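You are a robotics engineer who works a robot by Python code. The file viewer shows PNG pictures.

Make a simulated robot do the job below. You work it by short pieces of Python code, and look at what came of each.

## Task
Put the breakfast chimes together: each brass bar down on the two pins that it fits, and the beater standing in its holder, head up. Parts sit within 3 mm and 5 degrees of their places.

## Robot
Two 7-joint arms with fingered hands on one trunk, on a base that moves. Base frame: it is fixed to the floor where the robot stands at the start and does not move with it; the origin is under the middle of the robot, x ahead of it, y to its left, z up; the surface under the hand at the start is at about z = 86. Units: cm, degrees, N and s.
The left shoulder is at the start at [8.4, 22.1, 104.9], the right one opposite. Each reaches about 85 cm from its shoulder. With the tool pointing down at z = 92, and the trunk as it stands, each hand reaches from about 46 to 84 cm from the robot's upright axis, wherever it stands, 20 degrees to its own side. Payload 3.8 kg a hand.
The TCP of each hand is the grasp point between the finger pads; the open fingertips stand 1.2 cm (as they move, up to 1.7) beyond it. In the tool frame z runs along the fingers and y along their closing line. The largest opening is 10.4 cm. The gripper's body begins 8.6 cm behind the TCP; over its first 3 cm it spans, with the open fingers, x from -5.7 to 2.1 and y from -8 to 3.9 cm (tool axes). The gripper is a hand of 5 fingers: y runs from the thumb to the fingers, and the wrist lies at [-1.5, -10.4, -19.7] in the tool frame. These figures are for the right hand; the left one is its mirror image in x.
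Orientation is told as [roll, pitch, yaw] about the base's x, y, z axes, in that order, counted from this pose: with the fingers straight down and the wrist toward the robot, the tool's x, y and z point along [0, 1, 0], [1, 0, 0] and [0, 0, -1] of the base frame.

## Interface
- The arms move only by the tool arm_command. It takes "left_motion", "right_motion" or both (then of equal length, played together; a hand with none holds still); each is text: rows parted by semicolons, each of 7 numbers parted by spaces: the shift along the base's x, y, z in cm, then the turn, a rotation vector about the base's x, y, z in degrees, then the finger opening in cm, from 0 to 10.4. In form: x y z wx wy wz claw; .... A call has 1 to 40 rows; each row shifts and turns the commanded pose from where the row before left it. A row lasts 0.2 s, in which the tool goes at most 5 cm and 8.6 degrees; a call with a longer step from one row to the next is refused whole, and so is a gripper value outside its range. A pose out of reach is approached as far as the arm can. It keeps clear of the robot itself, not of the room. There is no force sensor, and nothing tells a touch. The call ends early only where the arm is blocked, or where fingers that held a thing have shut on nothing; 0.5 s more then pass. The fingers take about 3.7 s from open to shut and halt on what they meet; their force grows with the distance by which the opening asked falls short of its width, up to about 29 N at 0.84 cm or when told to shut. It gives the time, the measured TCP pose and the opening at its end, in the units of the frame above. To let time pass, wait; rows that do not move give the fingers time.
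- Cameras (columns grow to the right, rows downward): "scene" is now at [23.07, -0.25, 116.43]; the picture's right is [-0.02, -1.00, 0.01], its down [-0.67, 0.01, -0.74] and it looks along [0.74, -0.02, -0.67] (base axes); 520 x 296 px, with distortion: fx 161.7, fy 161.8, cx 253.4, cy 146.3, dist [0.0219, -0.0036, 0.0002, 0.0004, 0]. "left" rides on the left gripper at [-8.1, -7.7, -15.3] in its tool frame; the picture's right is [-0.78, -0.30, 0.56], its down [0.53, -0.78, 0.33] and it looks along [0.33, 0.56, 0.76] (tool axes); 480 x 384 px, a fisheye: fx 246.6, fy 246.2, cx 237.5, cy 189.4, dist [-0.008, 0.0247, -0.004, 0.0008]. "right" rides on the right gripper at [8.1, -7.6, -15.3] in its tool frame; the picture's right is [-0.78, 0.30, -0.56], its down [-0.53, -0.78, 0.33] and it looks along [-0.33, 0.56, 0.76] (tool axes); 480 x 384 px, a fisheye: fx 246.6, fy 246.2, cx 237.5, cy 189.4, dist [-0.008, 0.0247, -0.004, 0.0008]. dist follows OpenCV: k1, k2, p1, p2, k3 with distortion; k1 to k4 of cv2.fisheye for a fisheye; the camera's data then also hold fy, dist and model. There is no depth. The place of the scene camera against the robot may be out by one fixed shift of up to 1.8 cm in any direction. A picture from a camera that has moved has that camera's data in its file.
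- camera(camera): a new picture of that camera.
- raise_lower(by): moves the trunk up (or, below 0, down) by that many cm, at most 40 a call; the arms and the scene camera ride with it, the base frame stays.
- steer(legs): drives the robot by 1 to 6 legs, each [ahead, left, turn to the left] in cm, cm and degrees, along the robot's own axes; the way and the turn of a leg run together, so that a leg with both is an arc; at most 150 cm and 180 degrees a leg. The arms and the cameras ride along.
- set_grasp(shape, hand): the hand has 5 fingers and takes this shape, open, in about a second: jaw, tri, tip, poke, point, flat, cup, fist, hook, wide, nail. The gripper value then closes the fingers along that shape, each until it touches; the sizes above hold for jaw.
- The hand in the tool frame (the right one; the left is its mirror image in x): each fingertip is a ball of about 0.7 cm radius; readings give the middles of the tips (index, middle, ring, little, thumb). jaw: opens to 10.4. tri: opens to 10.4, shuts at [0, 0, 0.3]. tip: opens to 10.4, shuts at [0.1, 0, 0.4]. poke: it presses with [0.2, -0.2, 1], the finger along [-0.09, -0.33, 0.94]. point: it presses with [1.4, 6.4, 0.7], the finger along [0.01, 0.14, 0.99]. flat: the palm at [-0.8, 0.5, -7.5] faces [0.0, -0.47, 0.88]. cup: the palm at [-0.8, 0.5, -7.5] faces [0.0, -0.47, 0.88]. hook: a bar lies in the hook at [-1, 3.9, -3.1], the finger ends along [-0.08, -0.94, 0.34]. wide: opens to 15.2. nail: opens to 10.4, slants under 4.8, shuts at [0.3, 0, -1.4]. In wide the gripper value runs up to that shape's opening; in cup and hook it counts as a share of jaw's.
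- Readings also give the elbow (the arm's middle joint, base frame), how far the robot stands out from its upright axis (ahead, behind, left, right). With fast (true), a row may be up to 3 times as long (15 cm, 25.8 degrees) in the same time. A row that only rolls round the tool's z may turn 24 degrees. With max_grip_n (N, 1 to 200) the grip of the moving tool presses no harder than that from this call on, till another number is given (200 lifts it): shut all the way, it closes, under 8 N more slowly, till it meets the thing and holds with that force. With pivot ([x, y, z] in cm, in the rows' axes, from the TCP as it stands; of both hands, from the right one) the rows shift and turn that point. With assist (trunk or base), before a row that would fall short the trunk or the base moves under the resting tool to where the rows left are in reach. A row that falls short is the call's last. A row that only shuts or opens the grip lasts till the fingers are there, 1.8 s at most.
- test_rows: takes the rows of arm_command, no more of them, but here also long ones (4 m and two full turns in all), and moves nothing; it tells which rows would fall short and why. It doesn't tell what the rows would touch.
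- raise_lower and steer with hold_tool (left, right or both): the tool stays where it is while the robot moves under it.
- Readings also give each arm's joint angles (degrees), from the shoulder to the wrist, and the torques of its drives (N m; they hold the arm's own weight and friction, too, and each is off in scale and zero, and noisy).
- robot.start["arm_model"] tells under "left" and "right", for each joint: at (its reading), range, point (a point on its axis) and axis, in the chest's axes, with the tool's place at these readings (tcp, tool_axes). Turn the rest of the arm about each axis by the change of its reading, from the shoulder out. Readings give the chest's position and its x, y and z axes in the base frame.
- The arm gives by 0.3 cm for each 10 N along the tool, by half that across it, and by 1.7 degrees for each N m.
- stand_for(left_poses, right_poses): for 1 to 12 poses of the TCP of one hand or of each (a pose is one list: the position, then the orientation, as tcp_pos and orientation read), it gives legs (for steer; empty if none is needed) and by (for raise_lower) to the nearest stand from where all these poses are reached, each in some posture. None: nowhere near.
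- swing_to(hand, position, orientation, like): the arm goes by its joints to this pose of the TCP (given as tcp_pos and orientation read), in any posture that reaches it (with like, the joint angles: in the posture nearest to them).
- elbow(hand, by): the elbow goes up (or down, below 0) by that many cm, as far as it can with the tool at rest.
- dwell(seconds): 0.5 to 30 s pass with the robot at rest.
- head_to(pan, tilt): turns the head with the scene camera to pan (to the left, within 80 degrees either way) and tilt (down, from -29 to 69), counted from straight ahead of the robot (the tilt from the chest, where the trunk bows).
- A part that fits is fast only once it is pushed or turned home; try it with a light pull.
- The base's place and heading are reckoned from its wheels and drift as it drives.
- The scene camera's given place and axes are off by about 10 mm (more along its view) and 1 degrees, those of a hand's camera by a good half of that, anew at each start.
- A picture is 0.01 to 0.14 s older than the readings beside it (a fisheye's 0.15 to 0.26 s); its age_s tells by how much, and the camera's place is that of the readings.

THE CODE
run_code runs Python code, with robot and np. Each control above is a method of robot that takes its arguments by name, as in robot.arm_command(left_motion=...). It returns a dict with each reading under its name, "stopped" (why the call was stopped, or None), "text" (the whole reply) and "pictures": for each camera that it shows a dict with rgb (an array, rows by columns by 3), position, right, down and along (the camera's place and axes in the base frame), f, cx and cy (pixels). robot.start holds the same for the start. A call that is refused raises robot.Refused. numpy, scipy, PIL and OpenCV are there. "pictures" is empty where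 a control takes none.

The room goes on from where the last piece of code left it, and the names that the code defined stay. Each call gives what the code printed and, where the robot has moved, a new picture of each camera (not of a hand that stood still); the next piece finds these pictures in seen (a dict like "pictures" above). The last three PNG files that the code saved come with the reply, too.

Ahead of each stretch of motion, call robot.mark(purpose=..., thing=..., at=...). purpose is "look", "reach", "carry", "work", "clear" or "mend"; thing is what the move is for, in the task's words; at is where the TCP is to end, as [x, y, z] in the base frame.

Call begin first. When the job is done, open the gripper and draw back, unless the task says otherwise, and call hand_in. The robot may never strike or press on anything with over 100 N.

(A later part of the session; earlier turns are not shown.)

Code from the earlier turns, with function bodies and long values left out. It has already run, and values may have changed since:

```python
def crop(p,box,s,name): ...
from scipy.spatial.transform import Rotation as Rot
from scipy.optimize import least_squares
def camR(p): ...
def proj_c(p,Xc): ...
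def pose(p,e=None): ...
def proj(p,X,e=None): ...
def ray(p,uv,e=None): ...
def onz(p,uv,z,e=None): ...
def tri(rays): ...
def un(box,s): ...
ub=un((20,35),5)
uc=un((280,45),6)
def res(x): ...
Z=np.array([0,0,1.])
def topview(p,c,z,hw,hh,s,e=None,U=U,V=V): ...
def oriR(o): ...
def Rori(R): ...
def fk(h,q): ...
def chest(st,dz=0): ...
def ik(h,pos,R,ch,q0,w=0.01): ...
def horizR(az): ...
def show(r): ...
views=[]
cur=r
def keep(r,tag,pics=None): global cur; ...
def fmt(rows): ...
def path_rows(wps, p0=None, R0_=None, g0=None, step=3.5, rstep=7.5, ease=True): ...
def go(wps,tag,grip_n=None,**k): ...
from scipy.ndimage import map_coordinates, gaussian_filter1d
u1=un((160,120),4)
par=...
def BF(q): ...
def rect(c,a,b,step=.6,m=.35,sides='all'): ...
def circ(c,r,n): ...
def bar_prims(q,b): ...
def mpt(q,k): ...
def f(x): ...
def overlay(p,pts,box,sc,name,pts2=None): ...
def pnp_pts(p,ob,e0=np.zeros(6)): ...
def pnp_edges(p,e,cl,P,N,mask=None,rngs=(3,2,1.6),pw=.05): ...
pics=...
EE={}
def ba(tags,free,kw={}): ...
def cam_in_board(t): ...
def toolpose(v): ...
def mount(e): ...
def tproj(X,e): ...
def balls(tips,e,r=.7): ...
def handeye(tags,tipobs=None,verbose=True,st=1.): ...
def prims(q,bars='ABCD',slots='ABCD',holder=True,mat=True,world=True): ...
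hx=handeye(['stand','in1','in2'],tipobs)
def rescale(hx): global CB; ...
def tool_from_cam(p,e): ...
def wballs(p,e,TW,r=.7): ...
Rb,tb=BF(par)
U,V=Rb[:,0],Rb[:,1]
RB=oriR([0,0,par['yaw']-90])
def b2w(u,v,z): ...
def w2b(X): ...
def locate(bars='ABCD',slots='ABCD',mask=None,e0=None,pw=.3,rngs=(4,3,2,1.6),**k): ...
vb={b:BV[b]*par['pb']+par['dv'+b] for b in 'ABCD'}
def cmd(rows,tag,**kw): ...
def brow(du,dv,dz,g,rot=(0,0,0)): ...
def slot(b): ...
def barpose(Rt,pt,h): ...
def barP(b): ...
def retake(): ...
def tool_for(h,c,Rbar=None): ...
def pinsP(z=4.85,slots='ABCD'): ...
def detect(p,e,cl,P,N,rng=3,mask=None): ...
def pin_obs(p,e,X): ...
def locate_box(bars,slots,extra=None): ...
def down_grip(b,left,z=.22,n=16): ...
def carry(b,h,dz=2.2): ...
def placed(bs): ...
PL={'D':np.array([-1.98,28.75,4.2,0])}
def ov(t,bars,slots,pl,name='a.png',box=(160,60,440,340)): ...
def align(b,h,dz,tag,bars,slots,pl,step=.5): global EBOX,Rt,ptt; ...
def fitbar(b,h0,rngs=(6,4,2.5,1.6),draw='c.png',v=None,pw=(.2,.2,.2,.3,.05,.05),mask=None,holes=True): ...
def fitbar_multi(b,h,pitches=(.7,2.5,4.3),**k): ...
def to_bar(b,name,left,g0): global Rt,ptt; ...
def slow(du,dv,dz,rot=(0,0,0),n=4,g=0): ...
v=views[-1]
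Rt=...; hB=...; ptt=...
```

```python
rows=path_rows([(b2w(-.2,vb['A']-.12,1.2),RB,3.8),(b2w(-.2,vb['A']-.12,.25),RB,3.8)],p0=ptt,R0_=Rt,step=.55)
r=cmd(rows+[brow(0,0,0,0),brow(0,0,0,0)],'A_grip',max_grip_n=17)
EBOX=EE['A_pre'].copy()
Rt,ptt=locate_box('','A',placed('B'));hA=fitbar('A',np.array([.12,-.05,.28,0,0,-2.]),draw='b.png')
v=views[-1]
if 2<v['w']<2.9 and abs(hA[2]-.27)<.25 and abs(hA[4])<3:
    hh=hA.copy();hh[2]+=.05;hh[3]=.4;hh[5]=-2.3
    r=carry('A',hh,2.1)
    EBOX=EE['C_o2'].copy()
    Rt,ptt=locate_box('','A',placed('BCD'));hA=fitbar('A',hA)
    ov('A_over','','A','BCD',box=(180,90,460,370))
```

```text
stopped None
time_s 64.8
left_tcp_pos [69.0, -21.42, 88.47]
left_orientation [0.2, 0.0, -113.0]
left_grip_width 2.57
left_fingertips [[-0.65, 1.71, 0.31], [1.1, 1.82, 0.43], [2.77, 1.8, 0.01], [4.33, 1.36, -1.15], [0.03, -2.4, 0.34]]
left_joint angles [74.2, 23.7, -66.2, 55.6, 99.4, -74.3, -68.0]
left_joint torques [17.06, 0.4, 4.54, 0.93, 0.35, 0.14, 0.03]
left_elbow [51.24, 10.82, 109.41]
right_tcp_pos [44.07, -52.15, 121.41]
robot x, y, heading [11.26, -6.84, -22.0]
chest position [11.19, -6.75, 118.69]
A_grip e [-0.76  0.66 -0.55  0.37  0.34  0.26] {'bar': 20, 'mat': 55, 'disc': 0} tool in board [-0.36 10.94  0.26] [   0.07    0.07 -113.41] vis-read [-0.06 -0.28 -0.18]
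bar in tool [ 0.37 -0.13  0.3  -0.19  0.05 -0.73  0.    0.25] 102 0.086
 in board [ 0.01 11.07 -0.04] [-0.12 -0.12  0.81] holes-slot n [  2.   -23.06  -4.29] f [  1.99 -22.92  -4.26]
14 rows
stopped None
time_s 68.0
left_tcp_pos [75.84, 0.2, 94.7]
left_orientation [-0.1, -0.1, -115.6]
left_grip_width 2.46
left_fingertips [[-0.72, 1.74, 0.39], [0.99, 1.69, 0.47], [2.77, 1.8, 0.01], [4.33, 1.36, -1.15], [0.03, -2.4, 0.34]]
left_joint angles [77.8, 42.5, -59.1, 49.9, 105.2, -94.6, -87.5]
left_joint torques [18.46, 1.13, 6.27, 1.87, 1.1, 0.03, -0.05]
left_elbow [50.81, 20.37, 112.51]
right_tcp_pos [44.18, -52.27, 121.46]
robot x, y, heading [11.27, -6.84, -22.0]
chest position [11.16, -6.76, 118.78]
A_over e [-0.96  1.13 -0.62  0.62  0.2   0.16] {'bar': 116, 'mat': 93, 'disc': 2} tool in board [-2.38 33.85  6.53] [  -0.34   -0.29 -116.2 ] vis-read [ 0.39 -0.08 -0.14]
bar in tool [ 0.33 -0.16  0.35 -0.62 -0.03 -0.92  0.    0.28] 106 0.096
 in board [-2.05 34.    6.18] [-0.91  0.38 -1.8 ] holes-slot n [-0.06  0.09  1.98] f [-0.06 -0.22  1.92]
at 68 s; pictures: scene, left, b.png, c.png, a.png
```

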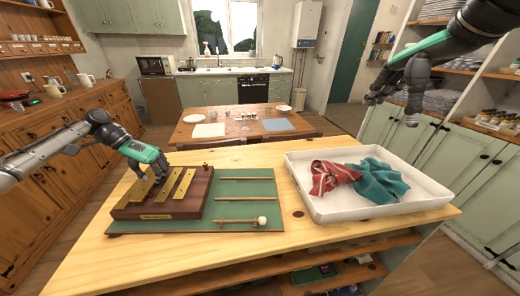

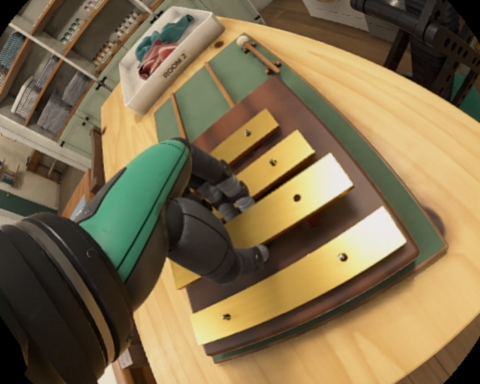

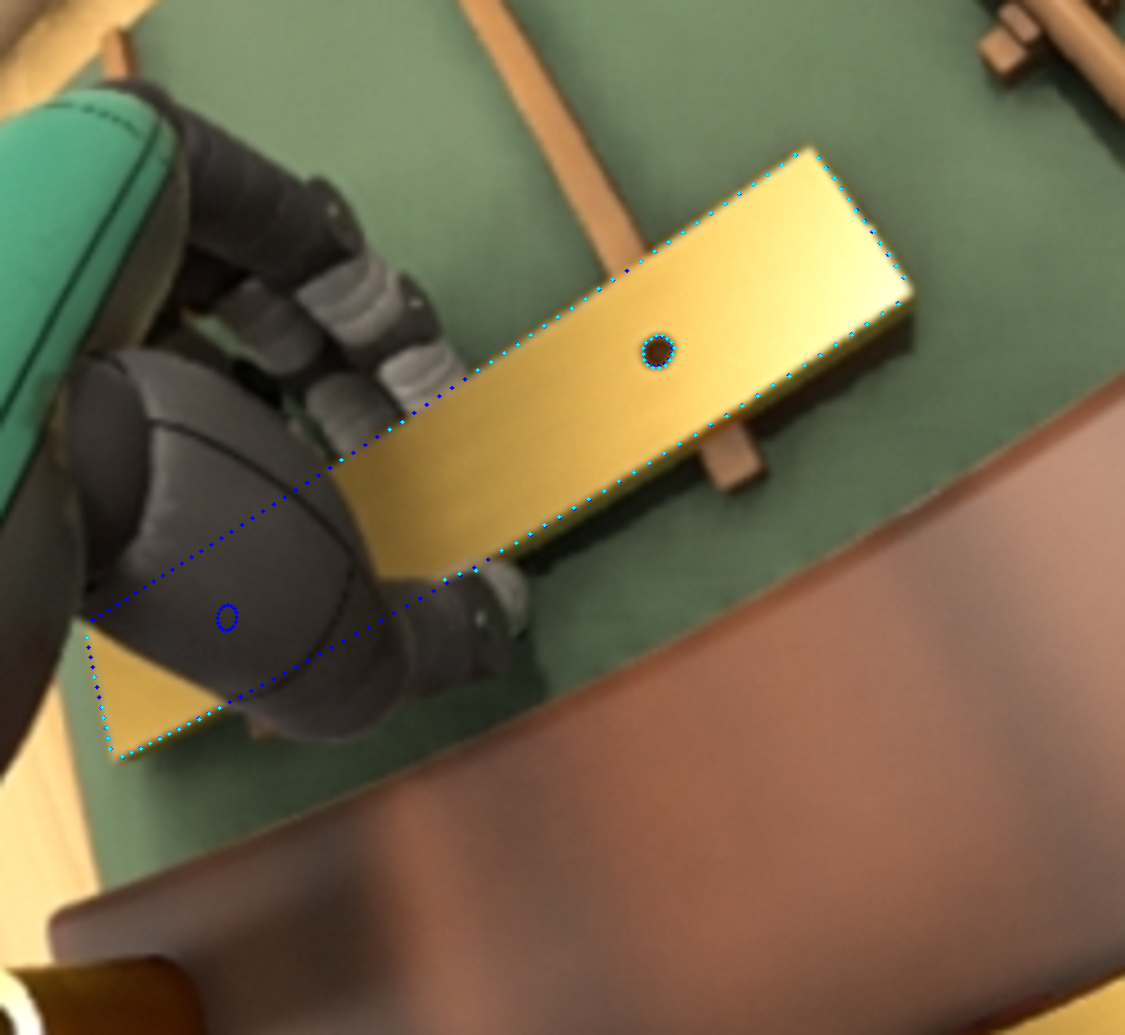

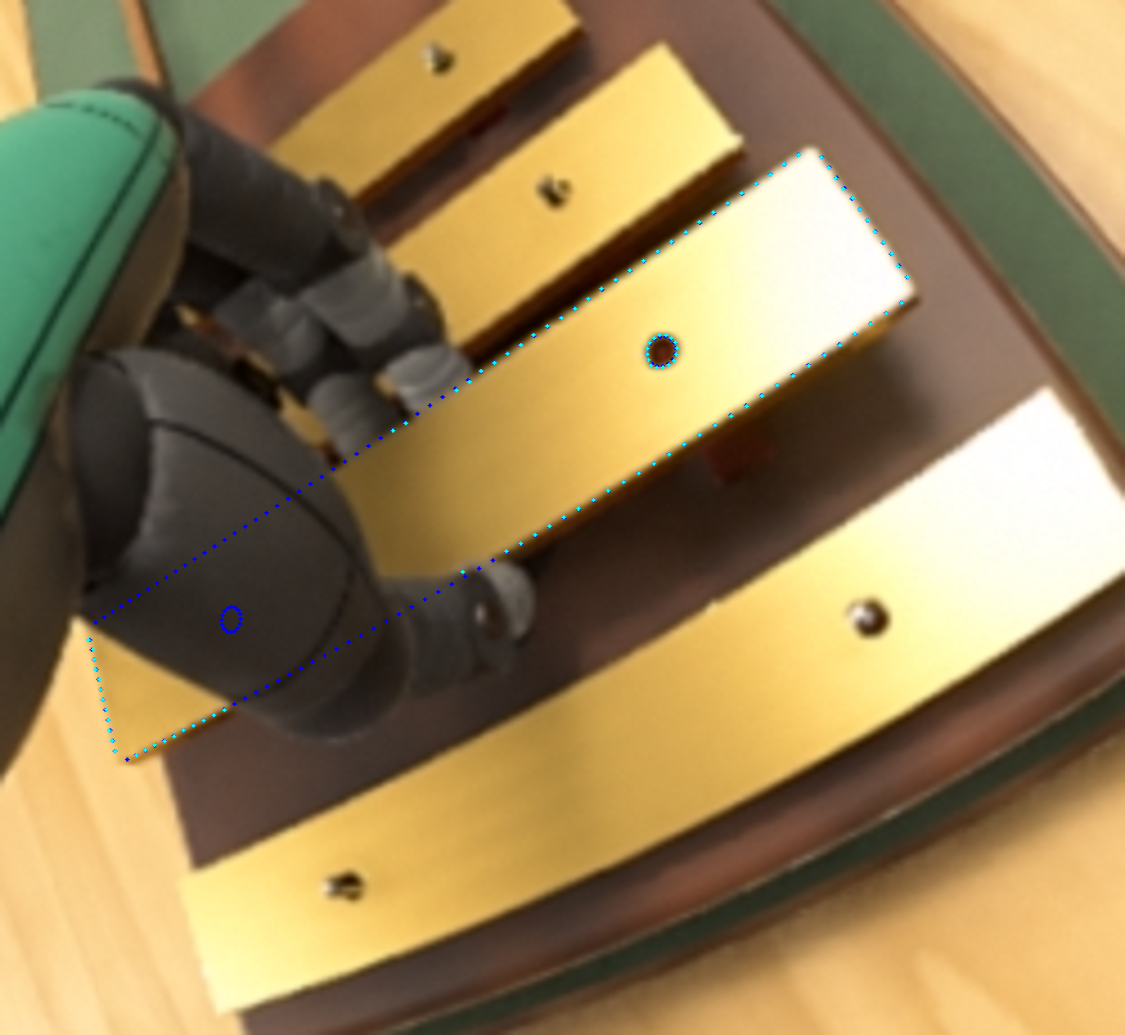

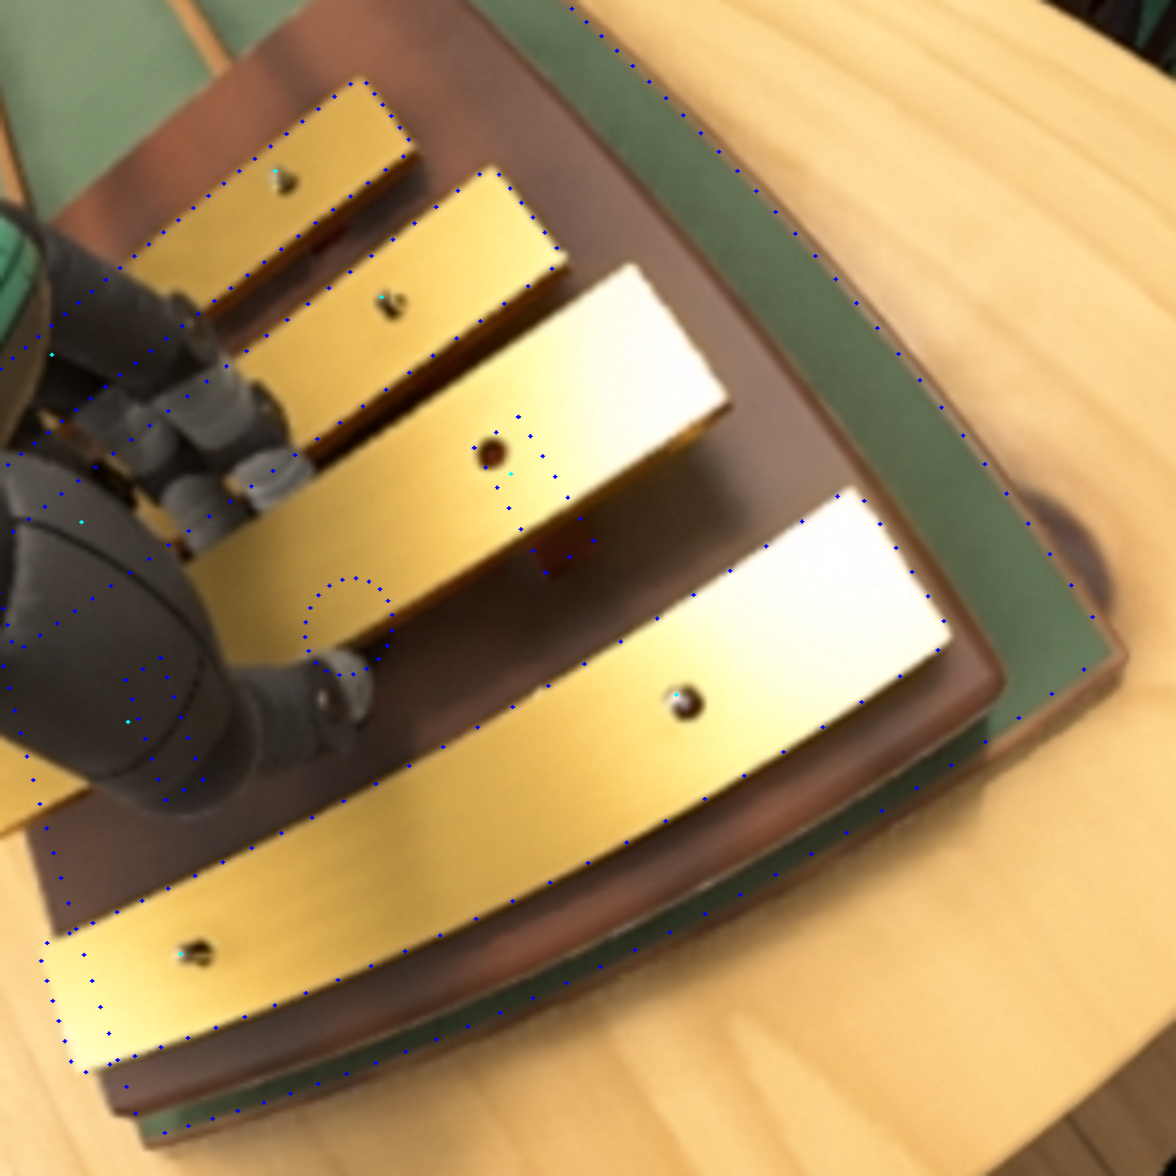

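```python
EBOX=EE['A_over'].copy()
r=cmd(slow(.04,.04,-.42,(.3,-.3,1.6)),'A_o2')
Rt,ptt=locate_box('','',placed('BCD'));hA=fitbar('A',hA,rngs=(3,2,1.6),draw=None)
v=views[-1];en=(v['dn']-[0,.05,0])[:2];ef=(v['df']-[0,-.02,0])[:2]
if max(np.linalg.norm(en),np.linalg.norm(ef))<.13:
    m=-(en+ef)/2;a=-np.degrees((ef[1]-en[1])/9.9)
    r=cmd([brow(m[0]/2,m[1]/2,-.1,0,(0,0,a/2)),brow(m[0]/2,m[1]/2,-.15,0,(0,0,a/2)),brow(0,0,-.2,0),brow(0,0,-.22,0),brow(0,0,-.2,0)],'A_o3')
    Rt,ptt=locate_box('','',placed('BCD'));hA=fitbar_multi('A',hA,pitches=(-3,.3,3.5))
```

```text
stopped None
time_s 69.3
left_tcp_pos [75.99, 0.25, 94.12]
left_orientation [0.1, -0.1, -114.1]
left_grip_width 2.45
left_fingertips [[-0.72, 1.74, 0.39], [0.99, 1.69, 0.47], [2.77, 1.8, 0.01], [4.33, 1.36, -1.15], [0.03, -2.4, 0.34]]
left_joint angles [76.9, 43.1, -58.7, 50.8, 105.1, -93.0, -86.5]
left_joint torques [18.14, 1.41, 6.31, 2.57, 1.2, 0.07, 0.03]
left_elbow [50.41, 20.77, 112.25]
right_tcp_pos [44.19, -52.3, 121.44]
robot x, y, heading [11.26, -6.84, -22.0]
chest position [11.18, -6.78, 118.78]
Traceback (most recent call last):
  File "code50", line 4, in <module>
    Rt,ptt=locate_box('','',placed('BCD'));hA=fitbar('A',hA,rngs=(3,2,1.6),draw=None)
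           ~~~~~~~~~~^^^^^^^^^^^^^^^^^^^^^
  File "code27", line 35, in locate_box
    idx,Q,n=detect(p,e,cl,P,N,1.6);X=pinsP(4.9,slots);I,Qp=pin_obs(p,e,X)
                                                           ~~~~~~~^^^^^^^
  File "code27", line 20, in pin_obs
    a=proj(p,X,e);im=p['rgb'][...,2].astype(float);I=[];Q=[]
  File "code2", line 25, in proj
    R,t=pose(p,e); return proj_c(p,(np.atleast_2d(X)-t)@R)
                                    ~~~~~~~~~~~~~~~~^~
ValueError: operands could not be broadcast together with shapes (1,0) (3,)
at 69 s; pictures: scene, left
```

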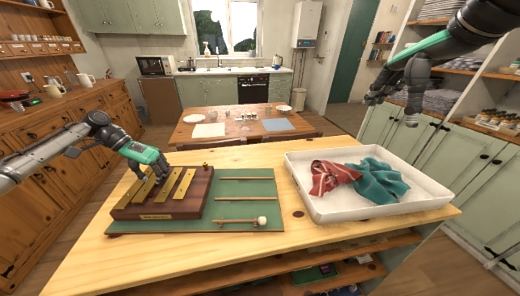

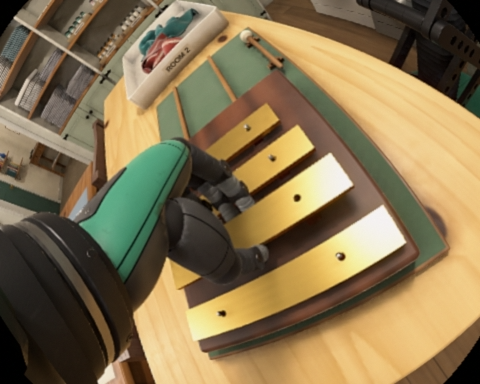

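```python
Rt,ptt=locate_box('','A',placed('BCD'));hA=fitbar('A',hA,rngs=(3,2,1.6),draw=None)
v=views[-1];en=(v['dn']-[0,.05,0])[:2];ef=(v['df']-[0,-.02,0])[:2]
if max(np.linalg.norm(en),np.linalg.norm(ef))<.13:
    m=-(en+ef)/2;a=-np.degrees((ef[1]-en[1])/9.9)
    r=cmd([brow(m[0]/2,m[1]/2,-.1,0,(0,0,a/2)),brow(m[0]/2,m[1]/2,-.15,0,(0,0,a/2)),brow(0,0,-.2,0),brow(0,0,-.22,0),brow(0,0,-.2,0)],'A_o3')
    Rt,ptt=locate_box('','A',placed('BCD'));hA=fitbar_multi('A',hA,pitches=(-3,.3,3.5))
```

```text
A_o2 e [-0.77  1.16 -0.68  0.54  0.33  0.18] {'bar': 114, 'mat': 90, 'disc': 0} tool in board [-2.3  34.06  6.06] [   0.06   -0.2  -114.52] vis-read [ 0.38  0.03 -0.03]
bar in tool [ 0.33 -0.17  0.34 -0.39 -0.03 -0.92  0.    0.26] 108 0.088
 in board [-1.97 34.22  5.72] [-0.59 -0.02 -0.11] holes-slot n [0.01 0.17 1.48] f [0.01 0.15 1.49]
at 69 s; pictures: none, as the robot has not moved
```

```python
r=cmd(slow(0,-.15,-.04,(0,0,-.2),n=3),'A_o2b')
Rt,ptt=locate_box('','A',placed('BCD'));hA=fitbar('A',hA,rngs=(3,2,1.6),draw=None)
v=views[-1];en=(v['dn']-[0,.05,0])[:2];ef=(v['df']-[0,-.02,0])[:2]
if max(np.linalg.norm(en),np.linalg.norm(ef))<.13:
    m=-(en+ef)/2;a=-np.degrees((ef[1]-en[1])/9.9)
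    r=cmd([brow(m[0]/2,m[1]/2,-.08,0,(0,0,a/2)),brow(m[0]/2,m[1]/2,-.12,0,(0,0,a/2)),brow(0,0,-.2,0),brow(0,0,-.22,0),brow(0,0,-.2,0)],'A_o3')
    Rt,ptt=locate_box('','A',placed('BCD'));hA=fitbar_multi('A',hA,pitches=(-3,.3,3.5))
```

```text
stopped None
time_s 70.1
left_tcp_pos [75.94, -0.08, 94.12]
left_orientation [0.1, -0.1, -114.1]
left_grip_width 2.36
left_fingertips [[-0.57, 1.7, 0.43], [1.06, 1.68, 0.36], [2.71, 1.72, -0.01], [4.33, 1.36, -1.15], [-0.02, -2.52, 0.32]]
left_joint angles [76.8, 43.1, -58.7, 51.0, 105.1, -92.9, -86.3]
left_joint torques [18.86, 1.67, 6.49, 1.45, 1.1, 0.12, 0.08]
left_elbow [50.64, 20.5, 112.42]
right_tcp_pos [44.17, -52.28, 121.45]
robot x, y, heading [11.26, -6.84, -22.0]
chest position [11.16, -6.76, 118.78]
A_o2b e [-0.89  1.09 -0.78  0.55  0.24  0.24] {'bar': 114, 'mat': 92, 'disc': 0} tool in board [-2.34 33.92  6.12] [   0.05   -0.21 -114.58] vis-read [0.34 0.25 0.03]
bar in tool [ 0.38 -0.17  0.39 -0.72 -1.73 -0.55  0.    0.21] 102 0.101
 in board [-1.96 34.08  5.73] [-0.92  1.69 -0.56] holes-slot n [0.03 0.07 1.64] f [ 0.03 -0.03  1.35]
stopped None
time_s 71.6
left_tcp_pos [76.02, 0.03, 93.3]
left_orientation [0.1, -0.1, -114.1]
left_grip_width 2.13
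left_fingertips [[-0.57, 1.7, 0.43], [1.06, 1.68, 0.36], [2.71, 1.72, -0.01], [4.33, 1.36, -1.15], [0.01, -2.58, 0.39]]
left_joint angles [75.9, 43.1, -58.6, 51.1, 104.9, -92.2, -86.7]
left_joint torques [18.23, 1.7, 6.7, 1.09, 1.08, 0.08, -0.01]
left_elbow [50.8, 20.68, 111.73]
right_tcp_pos [44.18, -52.29, 121.44]
robot x, y, heading [11.26, -6.84, -22.0]
chest position [11.17, -6.77, 118.78]
A_o3 e [-0.73  1.09 -0.51  0.65  0.23  0.25] {'bar': 114, 'mat': 91, 'disc': 0} tool in board [-2.35 33.83  5.25] [   0.05   -0.19 -114.62] vis-read [ 0.22  0.05 -0.02]
bar in tool [ 0.37 -0.29  0.24  0.33 -2.54 -0.9   0.    0.  ] 85 0.088
 in board [-1.97 34.11  5.01] [ 0.16  2.49 -0.23] holes-slot n [0.01 0.06 0.99] f [0.   0.02 0.56]
at 72 s; pictures: scene, left, c.png
```

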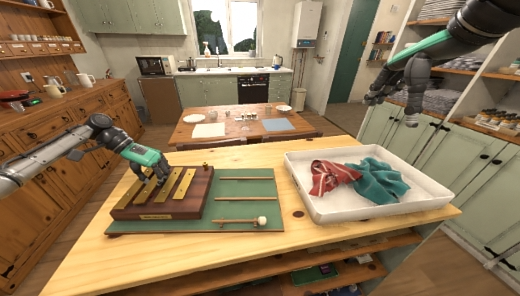

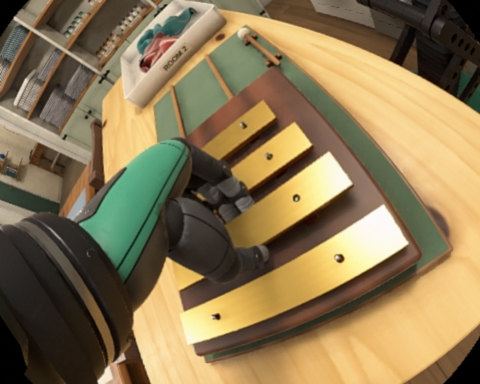

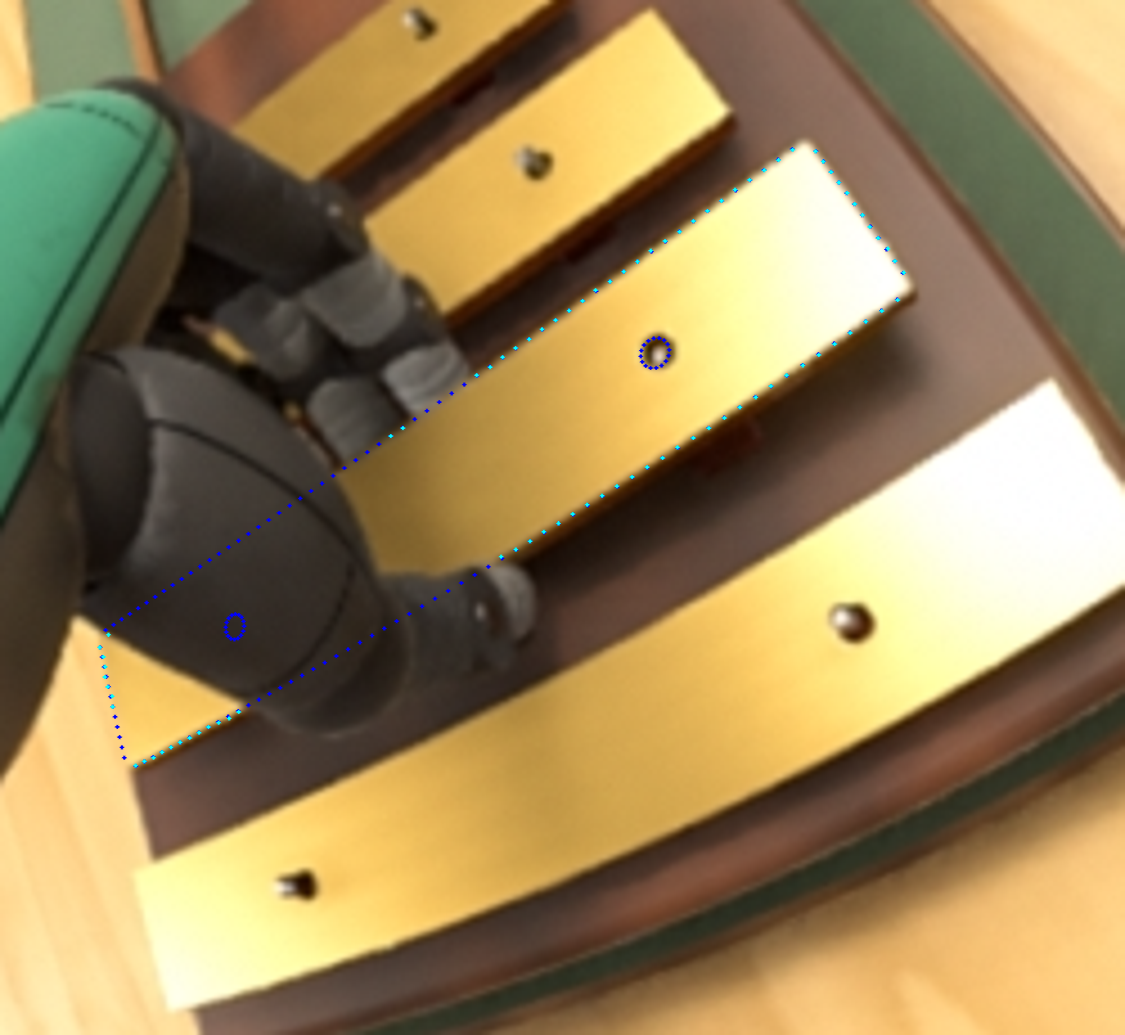

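```python
r=cmd(slow(0,0,-.5,(0,-1.2,0),n=3),'A_seat')
Rt,ptt=locate_box('','A',placed('BCD'));hA=fitbar_multi('A',hA,pitches=(-6,-3,.3),draw='b.png')
v=views[-1]
if v['df'][2]<.6 and v['dn'][2]<.6:
    robot.mark(purpose='clear',thing='last brass bar',at=[float(a) for a in ptt+[0,0,4]])
    r=cmd([brow(0,0,0,3.6)],'A_open')
    Rt,ptt=locate_box('','A',placed('BCD'));hA=fitbar_multi('A',hA,pitches=(-3,-1,.3))
```

```text
stopped None
time_s 72.6
left_tcp_pos [75.88, 0.06, 92.97]
left_orientation [1.4, 0.2, -114.0]
left_grip_width 2.16
left_fingertips [[-0.57, 1.7, 0.43], [1.06, 1.68, 0.36], [2.71, 1.72, -0.01], [4.33, 1.36, -1.15], [-0.06, -2.51, 0.4]]
left_joint angles [74.9, 43.9, -58.3, 52.9, 104.7, -90.8, -87.0]
left_joint torques [16.26, 2.32, 5.28, 1.63, 0.71, 0.16, 0.12]
left_elbow [50.17, 21.03, 111.68]
right_tcp_pos [44.16, -52.27, 121.46]
robot x, y, heading [11.27, -6.84, -22.0]
chest position [11.14, -6.76, 118.79]
A_seat e [-0.92  1.26 -0.6   0.89  0.47 -0.18] {'bar': 112, 'mat': 93, 'disc': 0} tool in board [-2.32 33.84  4.83] [   0.82   -0.22 -114.61] vis-read [ 0.39  0.03 -0.11]
bar in tool [ 0.36 -0.29  0.27  0.13 -2.76 -1.03  0.    0.  ] 85 0.078
 in board [-1.95 34.13  4.57] [-0.08  1.94 -0.09] holes-slot n [0.03 0.07 0.51] f [0.03 0.06 0.17]
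stopped None
time_s 74.1
left_tcp_pos [76.07, 0.31, 93.0]
left_orientation [1.6, 0.2, -113.8]
left_grip_width 3.72
left_fingertips [[-0.59, 2.56, 0.41], [1.11, 2.34, 0.19], [2.72, 2.46, -0.07], [4.29, 2.8, -1.22], [-0.06, -2.7, 0.27]]
left_joint angles [75.0, 44.0, -58.2, 52.6, 104.6, -90.8, -87.1]
left_joint torques [14.16, -1.03, 4.6, 2.42, 1.49, 0.07, -0.03]
left_elbow [50.37, 21.05, 111.37]
right_tcp_pos [44.12, -52.0, 121.51]
robot x, y, heading [11.27, -6.83, -22.0]
chest position [11.17, -6.56, 118.68]
A_open e [-0.92  1.11 -0.46  0.58  0.33  0.31] {'bar': 110, 'mat': 92, 'disc': 0} tool in board [-2.35 34.08  4.82] [   1.29    0.12 -114.41] vis-read [ 0.27  0.   -0.15]
bar in tool [ 0.37 -0.08  0.62  0.04 -1.81 -0.62  0.    0.  ] 96 0.074
 in board [-1.97 34.16  4.21] [ 0.15  0.53 -0.3 ] holes-slot n [0.02 0.12 0.03] f [ 0.02  0.07 -0.06]
at 74 s; pictures: scene, left, b.png, c.png
```

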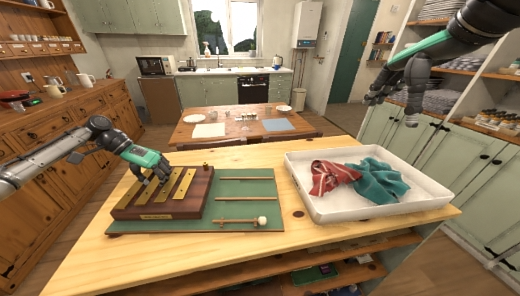

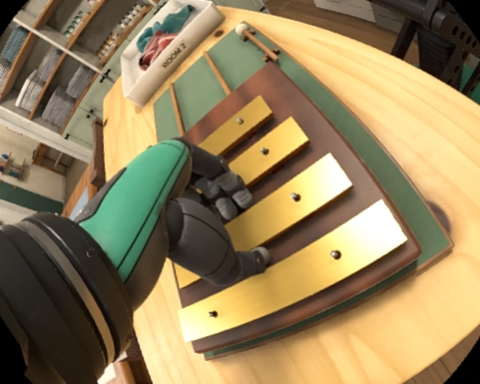

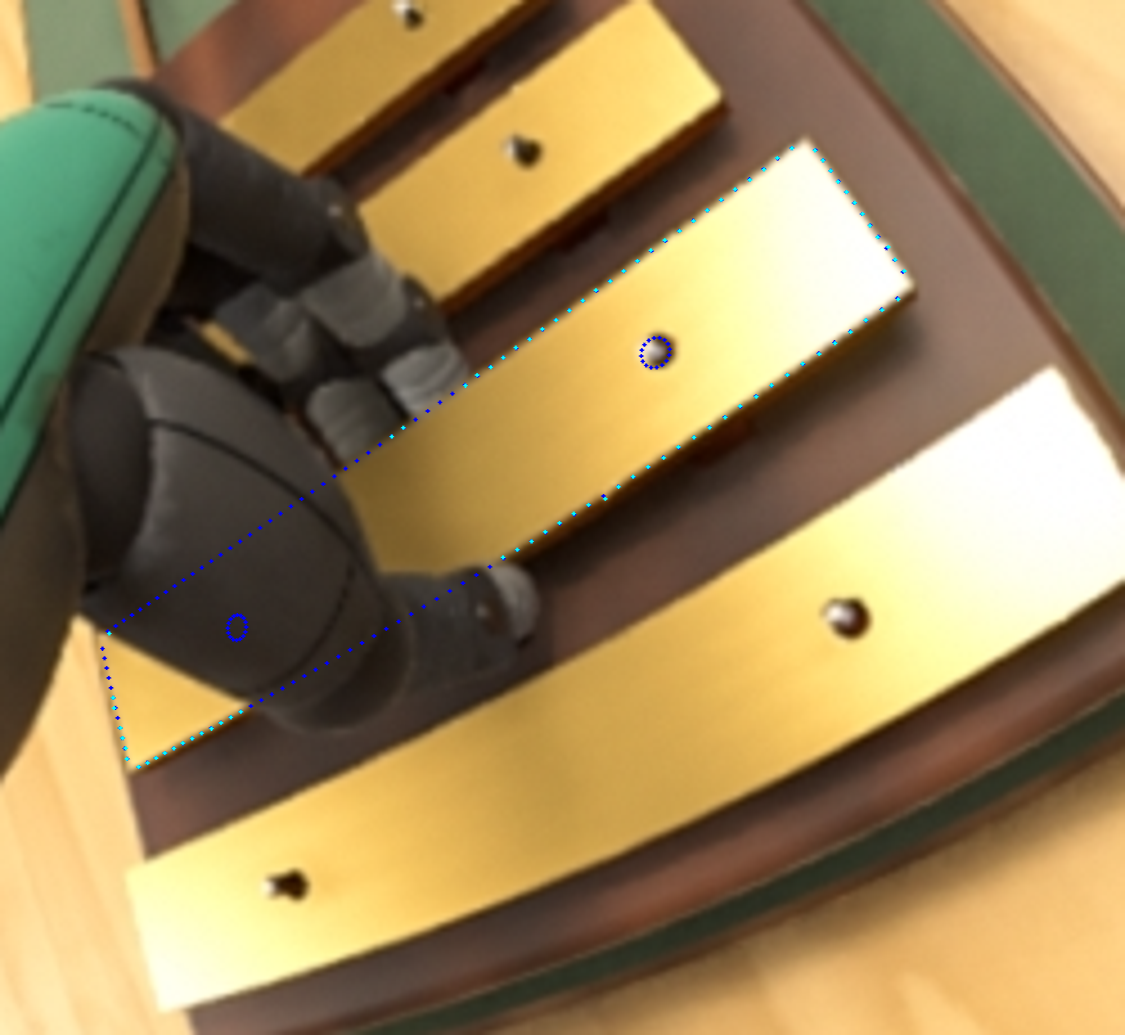

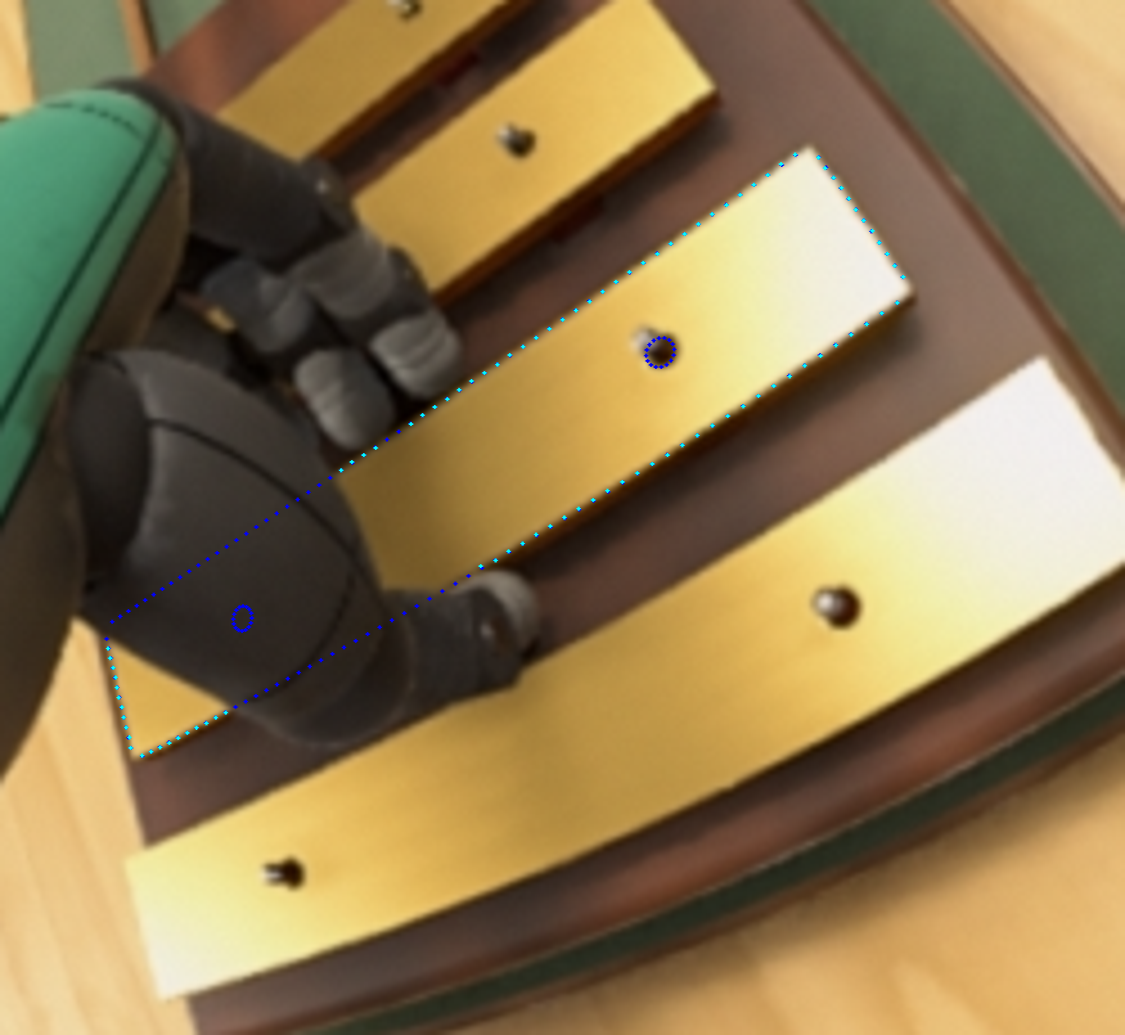

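```python
PL['A']=np.array([-1.97,34.16,4.21,-.3])
def sample(p,a):
    return np.stack([map_coordinates(p['rgb'][...,k].astype(float),[a[...,1],a[...,0]],order=3,mode='nearest') for k in range(3)],-1)
def cyl_sil(p,e,A,d,ts,r):
    R,tc=pose(p,e);X=A+ts[:,None]*d;w=np.cross(d,A-tc);w/=np.linalg.norm(w)
    return np.r_[X+r*w,X-r*w],np.r_[np.tile(w,(len(ts),1)),np.tile(-w,(len(ts),1))]
def edge_find(p,e,X,Nn,d,chan,rng=3,thr=6):
    a=proj(p,X,e);tt=proj(p,X+.02*d,e)-a;n=np.stack([tt[:,1],-tt[:,0]],1);n/=np.linalg.norm(n,axis=1)[:,None]
    n*=np.sign(((proj(p,X+.02*Nn,e)-a)*n).sum(1))[:,None]
    s=np.arange(-rng-2,rng+2.01,.2);C=sample(p,a[:,None]+n[:,None]*s[None,:,None]);I=[];Q=[]
    for i in range(len(X)):
        if not(5<a[i,0]<p['rgb'].shape[1]-6 and 5<a[i,1]<p['rgb'].shape[0]-6): continue
        g=gaussian_filter1d(C[i]@chan,2,order=1)*5 if chan is not None else np.linalg.norm(gaussian_filter1d(C[i],2,order=1,axis=0),axis=1)*5
        j=10+np.argmax(g[10:-10])
        if j<=10 or j>=len(s)-11 or g[j]<thr: continue
        I.append(i);Q.append(a[i]+n[i]*(s[j]+.1*(g[j-1]-g[j+1])/(g[j-1]-2*g[j]+g[j+1])))
    I=np.array(I,int);return I,np.array(Q).reshape(-1,2),n[I]
x=np.array([-13.97,-.1,-13.97,-.1,.38]);ts=np.r_[np.arange(.6,8.3,.4),np.arange(10.6,11.8,.3)]
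tags=['in1','in2','B_pre','B_grip','A_pre','A_grip','stand','s_r','s_s','C_pre3']
def axis(x):
    A=b2w(x[0],0,x[1]);d=b2w(x[2],12,x[3])-A;return A,d/np.linalg.norm(d)
for it in range(3):
    A,d=axis(x);D={t:edge_find(pics[t],EE[t],*cyl_sil(pics[t],EE[t],A,d,ts,x[4]),d,np.array([-1,1,0.]),rng=2.5) for t in tags}
    def g(x):
        A,d=axis(x);return np.concatenate([((proj(pics[t],cyl_sil(pics[t],EE[t],A,d,ts,x[4])[0][D[t][0]],EE[t])-D[t][1])*D[t][2]).sum(1) for t in tags])
    s=least_squares(g,x,loss='soft_l1',f_scale=.2);x=s.x
print(x.round(3).tolist(),np.median(np.abs(s.fun)),len(s.fun));BX=x.copy();A,d=axis(x)
for t in ['in1','in2','B_pre','A_pre','A_grip']:
    tt=np.arange(11.5,13.5,.02);c=sample(pics[t],proj(pics[t],A+tt[:,None]*d,EE[t]));g_=gaussian_filter1d(c[:,1]-c[:,0],2,order=1);print(t,'tail end v',tt[np.argmax(g_)])
hc=np.array([par['hu'],par['hv'],par['hz']])
def hpts(): return np.r_[circ(hc,.42,12)[0],circ(hc,.95,24)[0],circ(hc-[0,0,3.2],.95,24)[0]]@Rb.T+tb
overlay(pics['A_pre'],proj(pics['A_pre'],hpts(),EE['A_pre']),(145,315,220,370),14,'a.png')
overlay(pics['in1'],proj(pics['in1'],hpts(),EE['in1']),(203,277,243,307),22,'b.png')
overlay(pics['B_grip'],proj(pics['B_grip'],cyl_sil(pics['B_grip'],EE['B_grip'],A,d,np.arange(-4,13.1,1),x[4])[0],EE['B_grip']),(305,50,470,230),6,'c.png')
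```

```text
[-13.918, -0.15, -13.904, -0.103, 0.409] 0.11658634382768852 491
in1 tail end v 12.639999999999976
in2 tail end v 12.659999999999975
B_pre tail end v 12.639999999999976
A_pre tail end v 12.699999999999974
A_grip tail end v 12.539999999999978
at 74 s; pictures: a.png, b.png, c.png
```

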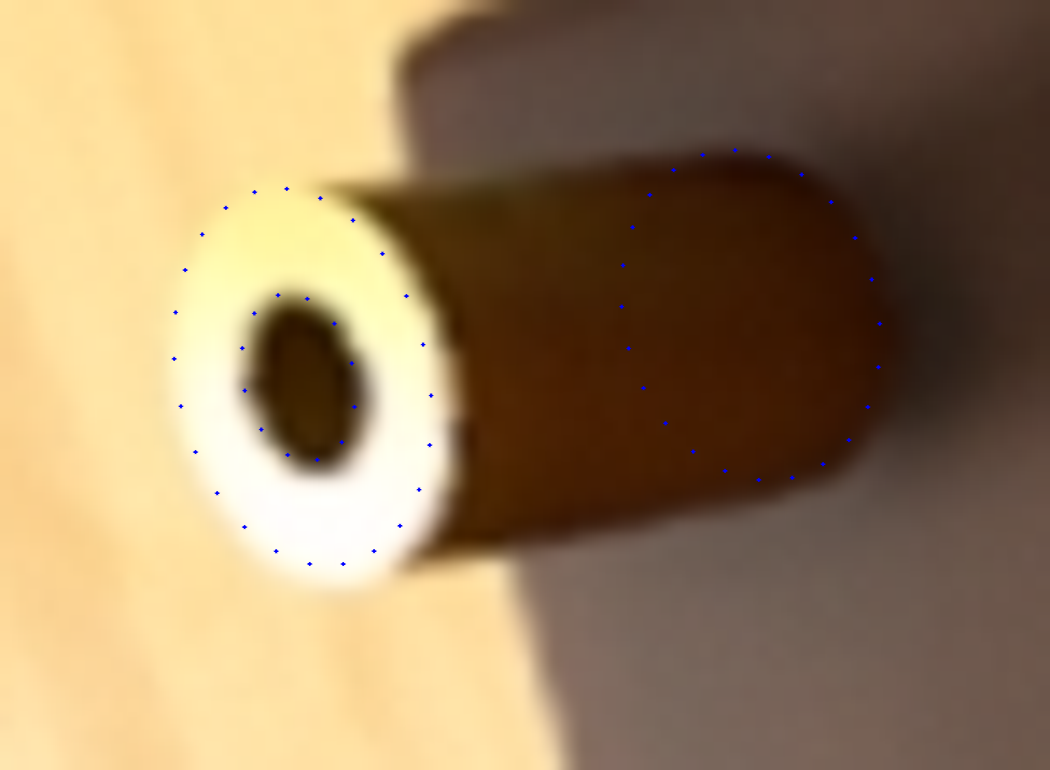

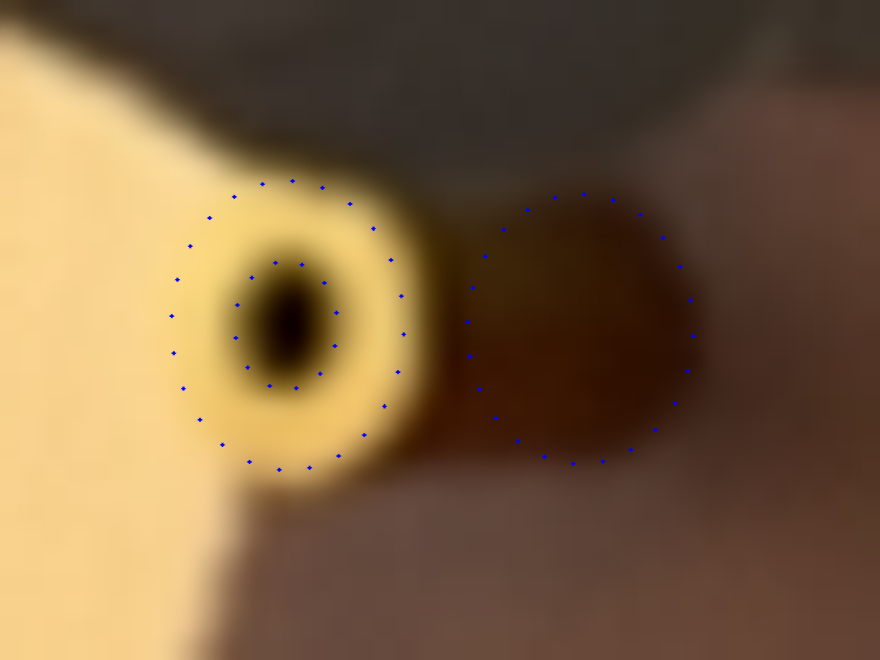

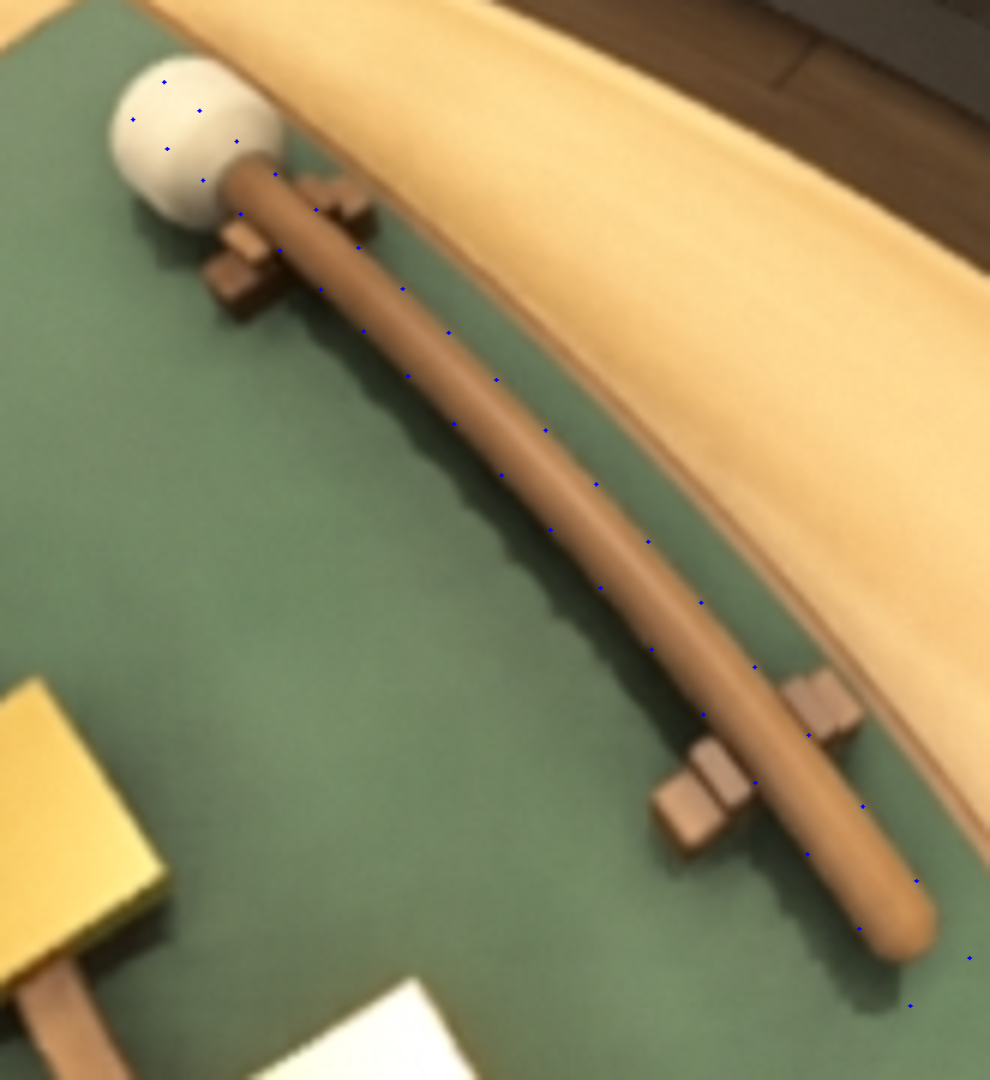

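```python
al=np.radians(9)
xk=np.cos(al)*V+np.sin(al)*Z;zk=np.sin(al)*V-np.cos(al)*Z
RK=np.stack([xk,np.cross(zk,xk),zk],1);print(Rori(RK),RK[:,1],U)
VG=2.4
pK=b2w(-13.91,VG,-.14)-RK@np.array([0,0,.38])
def insR(az,a=al):
    h=np.array([np.cos(np.radians(az)),np.sin(np.radians(az)),0]);z=np.cos(a)*h-np.sin(a)*Z;x=-np.cos(a)*Z-np.sin(a)*h
    return np.stack([x,np.cross(z,x),z],1)
H=b2w(par['hu'],par['hv'],par['hz'])
ch=(np.array(cur['chest axes']).T,np.array(cur['chest position']))
def sim(rows,q,p,R,every=3):
    for i,row in enumerate(rows):
        p=p+row[:3];R=Rot.from_rotvec(np.radians(row[3:6])).as_matrix()@R
        q,e,pts=ik('left',p,R,ch,q,w=np.array([1,1,3,1,1,1,1])*.01)
        if i%every==every-1 or i==len(rows)-1: print(i,p.round(0),q.round(0),round(e,2),'elbow',pts[3].round(0),'wrist',pts[5].round(0))
p0=np.array(cur['left_tcp_pos']);R0c=oriR(cur['left_orientation'])
for az in (-70,-55):
    w=[(p0+[0,0,5],R0c,3),(b2w(-11,10,10),oriR([0,0,-45]),3),(pK+[0,0,3],RK,3),(pK,RK,3),(pK+[0,0,8],RK,3),(H+[0,0,14],insR(az),3),(H+[0,0,7],insR(az),3)]
    rows=path_rows(w,step=5,rstep=10,ease=False)
    print(az,robot.test_rows(left_motion=fmt(rows))['text'])
    sim(rows,np.array(cur['left_joint angles']),p0,R0c)
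```

```text
[  9.     0.   -23.49] [ 0.92 -0.4  -0.  ] [ 0.92 -0.4  -0.  ]
-70 every row is in reach
left fingertips at the last pose, as now bent (base frame): [[80.2, -17.1, 101.8], [79.9, -16.8, 100.1], [79.9, -16.3, 98.6], [79.7, -14.8, 97.2], [75.3, -18.8, 101.3]]
2 [71. -5. 98.] [ 73.  55. -58.  83. 102. -76. -50.] 0.01 elbow [ 48.  26. 112.] wrist [ 73.   5. 118.]
5 [ 64. -13.  98.] [ 69.  55. -59. 110.  73. -66.   7.] 0.01 elbow [ 48.  27. 111.] wrist [ 61.  -3. 118.]
8 [ 56. -21.  95.] [ 62.  33. -62. 118.  36. -92.  53.] 0.01 elbow [ 49.  17. 105.] wrist [ 48. -15. 115.]
11 [ 53. -24.  93.] [  58.   17.  -65.  112.   19. -108.   61.] 0.0 elbow [ 47.   9. 102.] wrist [ 43. -21. 113.]
14 [ 59. -23.  99.] [ 63.  33. -60. 119.  29. -92.  77.] 0.01 elbow [ 49.  17. 106.] wrist [ 48. -14. 117.]
17 [ 66. -20. 103.] [ 60.  49. -57. 120.  28. -65.  99.] 0.0 elbow [ 48.  25. 107.] wrist [ 54.  -7. 115.]
20 [ 74. -18. 106.] [ 55.  54. -54. 113.  14. -44. 130.] 0.01 elbow [ 46.  27. 107.] wrist [ 59.  -3. 112.]
23 [ 78. -17. 101.] [ 45.  49. -51. 102. -13. -32. 158.] 0.01 elbow [ 44.  26. 103.] wrist [ 61.  -2. 103.]
-55 every row is in reach
left fingertips at the last pose, as now bent (base frame): [[80.0, -16.5, 101.8], [79.6, -16.2, 100.2], [79.5, -15.8, 98.6], [78.9, -14.4, 97.2], [75.6, -19.3, 101.3]]
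2 [71. -5. 98.] [ 73.  54. -58.  82. 103. -76. -51.] 0.01 elbow [ 48.  26. 112.] wrist [ 73.   5. 118.]
5 [ 64. -13.  98.] [ 69.  55. -59. 110.  74. -66.   5.] 0.01 elbow [ 48.  27. 111.] wrist [ 61.  -3. 118.]
8 [ 57. -20.  96.] [ 63.  35. -61. 119.  38. -90.  52.] 0.01 elbow [ 49.  18. 106.] wrist [ 49. -14. 115.]
11 [ 53. -24.  92.] [  57.   17.  -65.  112.   17. -107.   61.] 0.0 elbow [ 47.   9. 101.] wrist [ 43. -21. 112.]
14 [ 58. -23.  99.] [ 62.  29. -61. 119.  24. -98.  77.] 0.0 elbow [ 49.  15. 105.] wrist [ 46. -16. 116.]
17 [ 65. -21. 102.] [ 60.  43. -58. 122.  19. -78. 101.] 0.0 elbow [ 48.  22. 106.] wrist [ 51. -10. 115.]
20 [ 72. -19. 105.] [ 56.  48. -56. 118.   5. -64. 130.] 0.0 elbow [ 47.  25. 106.] wrist [ 54.  -7. 112.]
23 [ 78. -17. 106.] [ 51.  44. -54. 108. -14. -58. 158.] 0.01 elbow [ 46.  23. 104.] wrist [ 58.  -7. 108.]
24 [ 78. -17. 101.] [ 46.  43. -55. 104. -21. -54. 163.] 0.01 elbow [ 45.  23. 102.] wrist [ 58.  -7. 103.]
at 74 s; pictures: scene
```

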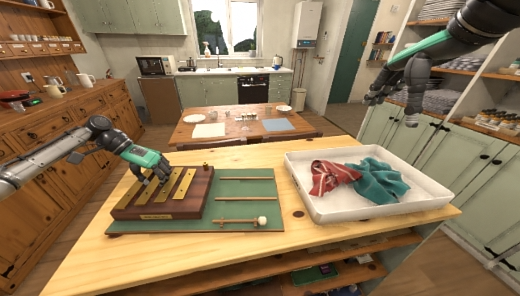

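```python
r=cmd([brow(0,0,.7,4.0),brow(0,0,1.5,4.6),brow(-.6,-1,2,6),brow(-.8,-1.5,1,7)],'clear4')
if not r['stopped']:
    robot.mark(purpose='reach',thing='beater',at=[float(a) for a in pK])
    r=robot.set_grasp(shape='tri',hand='left');show(r);keep(r,'tri')
    r=go([(b2w(-11.5,9,9),oriR([5,0,-42]),2.6,4),(pK+[0,0,3],RK,2.6,2.5)],'K_pre')
    EBOX=hx[:6].copy()
    Rt,ptt=locate_box('','A',placed('ABCD'))
    ov('K_pre','','A','ABCD',box=(160,104,440,384))
```

```text
stopped None
time_s 75.5
left_tcp_pos [73.58, -1.74, 98.02]
left_orientation [1.3, 0.4, -114.2]
left_grip_width 6.84
left_fingertips [[-0.63, 4.19, 0.39], [1.05, 4.18, 0.29], [2.87, 4.2, -0.04], [4.18, 4.39, -1.33], [-0.01, -4.24, 0.3]]
left_joint angles [77.8, 47.6, -58.8, 63.9, 107.0, -91.5, -77.5]
left_joint torques [15.43, 1.01, 6.66, 1.04, 1.01, 0.09, 0.04]
left_elbow [50.07, 22.56, 113.23]
right_tcp_pos [44.09, -52.23, 121.46]
robot x, y, heading [11.26, -6.84, -22.0]
chest position [11.26, -6.7, 118.75]
stopped None
time_s 76.4
left_tcp_pos [73.57, -1.73, 98.02]
left_orientation [1.3, 0.4, -114.2]
left_grip_width 9.6
left_fingertips [[-0.84, 5.87, 0.31], [0.87, 5.96, 0.36], [2.58, -0.64, -5.23], [3.69, -0.88, -5.57], [-0.03, -5.96, 0.18]]
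left_joint angles [77.8, 47.6, -58.8, 63.8, 107.0, -91.5, -77.5]
left_joint torques [15.98, 1.66, 6.57, 1.53, 0.89, 0.26, 0.02]
left_elbow [50.07, 22.56, 113.23]
right_tcp_pos [44.06, -52.23, 121.47]
robot x, y, heading [11.26, -6.84, -22.0]
chest position [11.24, -6.7, 118.75]
15 rows
stopped None
time_s 81.3
left_tcp_pos [53.21, -24.2, 91.36]
left_orientation [9.0, -0.3, -23.5]
left_grip_width 2.56
left_fingertips [[-0.76, 2.01, 0.41], [0.88, 2.02, 0.42], [2.5, -0.67, -5.56], [3.72, -0.82, -6.11], [0.0, -2.02, 0.33]]
left_joint angles [73.2, 22.8, -81.5, 112.1, 31.7, -99.9, 76.2]
left_joint torques [13.1, -2.0, 6.85, 1.5, -0.64, 0.05, -0.04]
left_elbow [50.69, 10.29, 107.96]
right_tcp_pos [44.06, -52.23, 121.47]
robot x, y, heading [11.26, -6.84, -22.0]
chest position [11.25, -6.7, 118.73]
K_pre e [-0.39  0.64 -0.77  0.48  0.21  0.11] {'bar': 0, 'mat': 88, 'disc': 0} tool in board [-13.91   2.07   3.2 ] [  8.92  -0.46 -23.81] vis-read [-0.23 -0.23 -0.13]
at 81 s; pictures: scene, left, a.png
```

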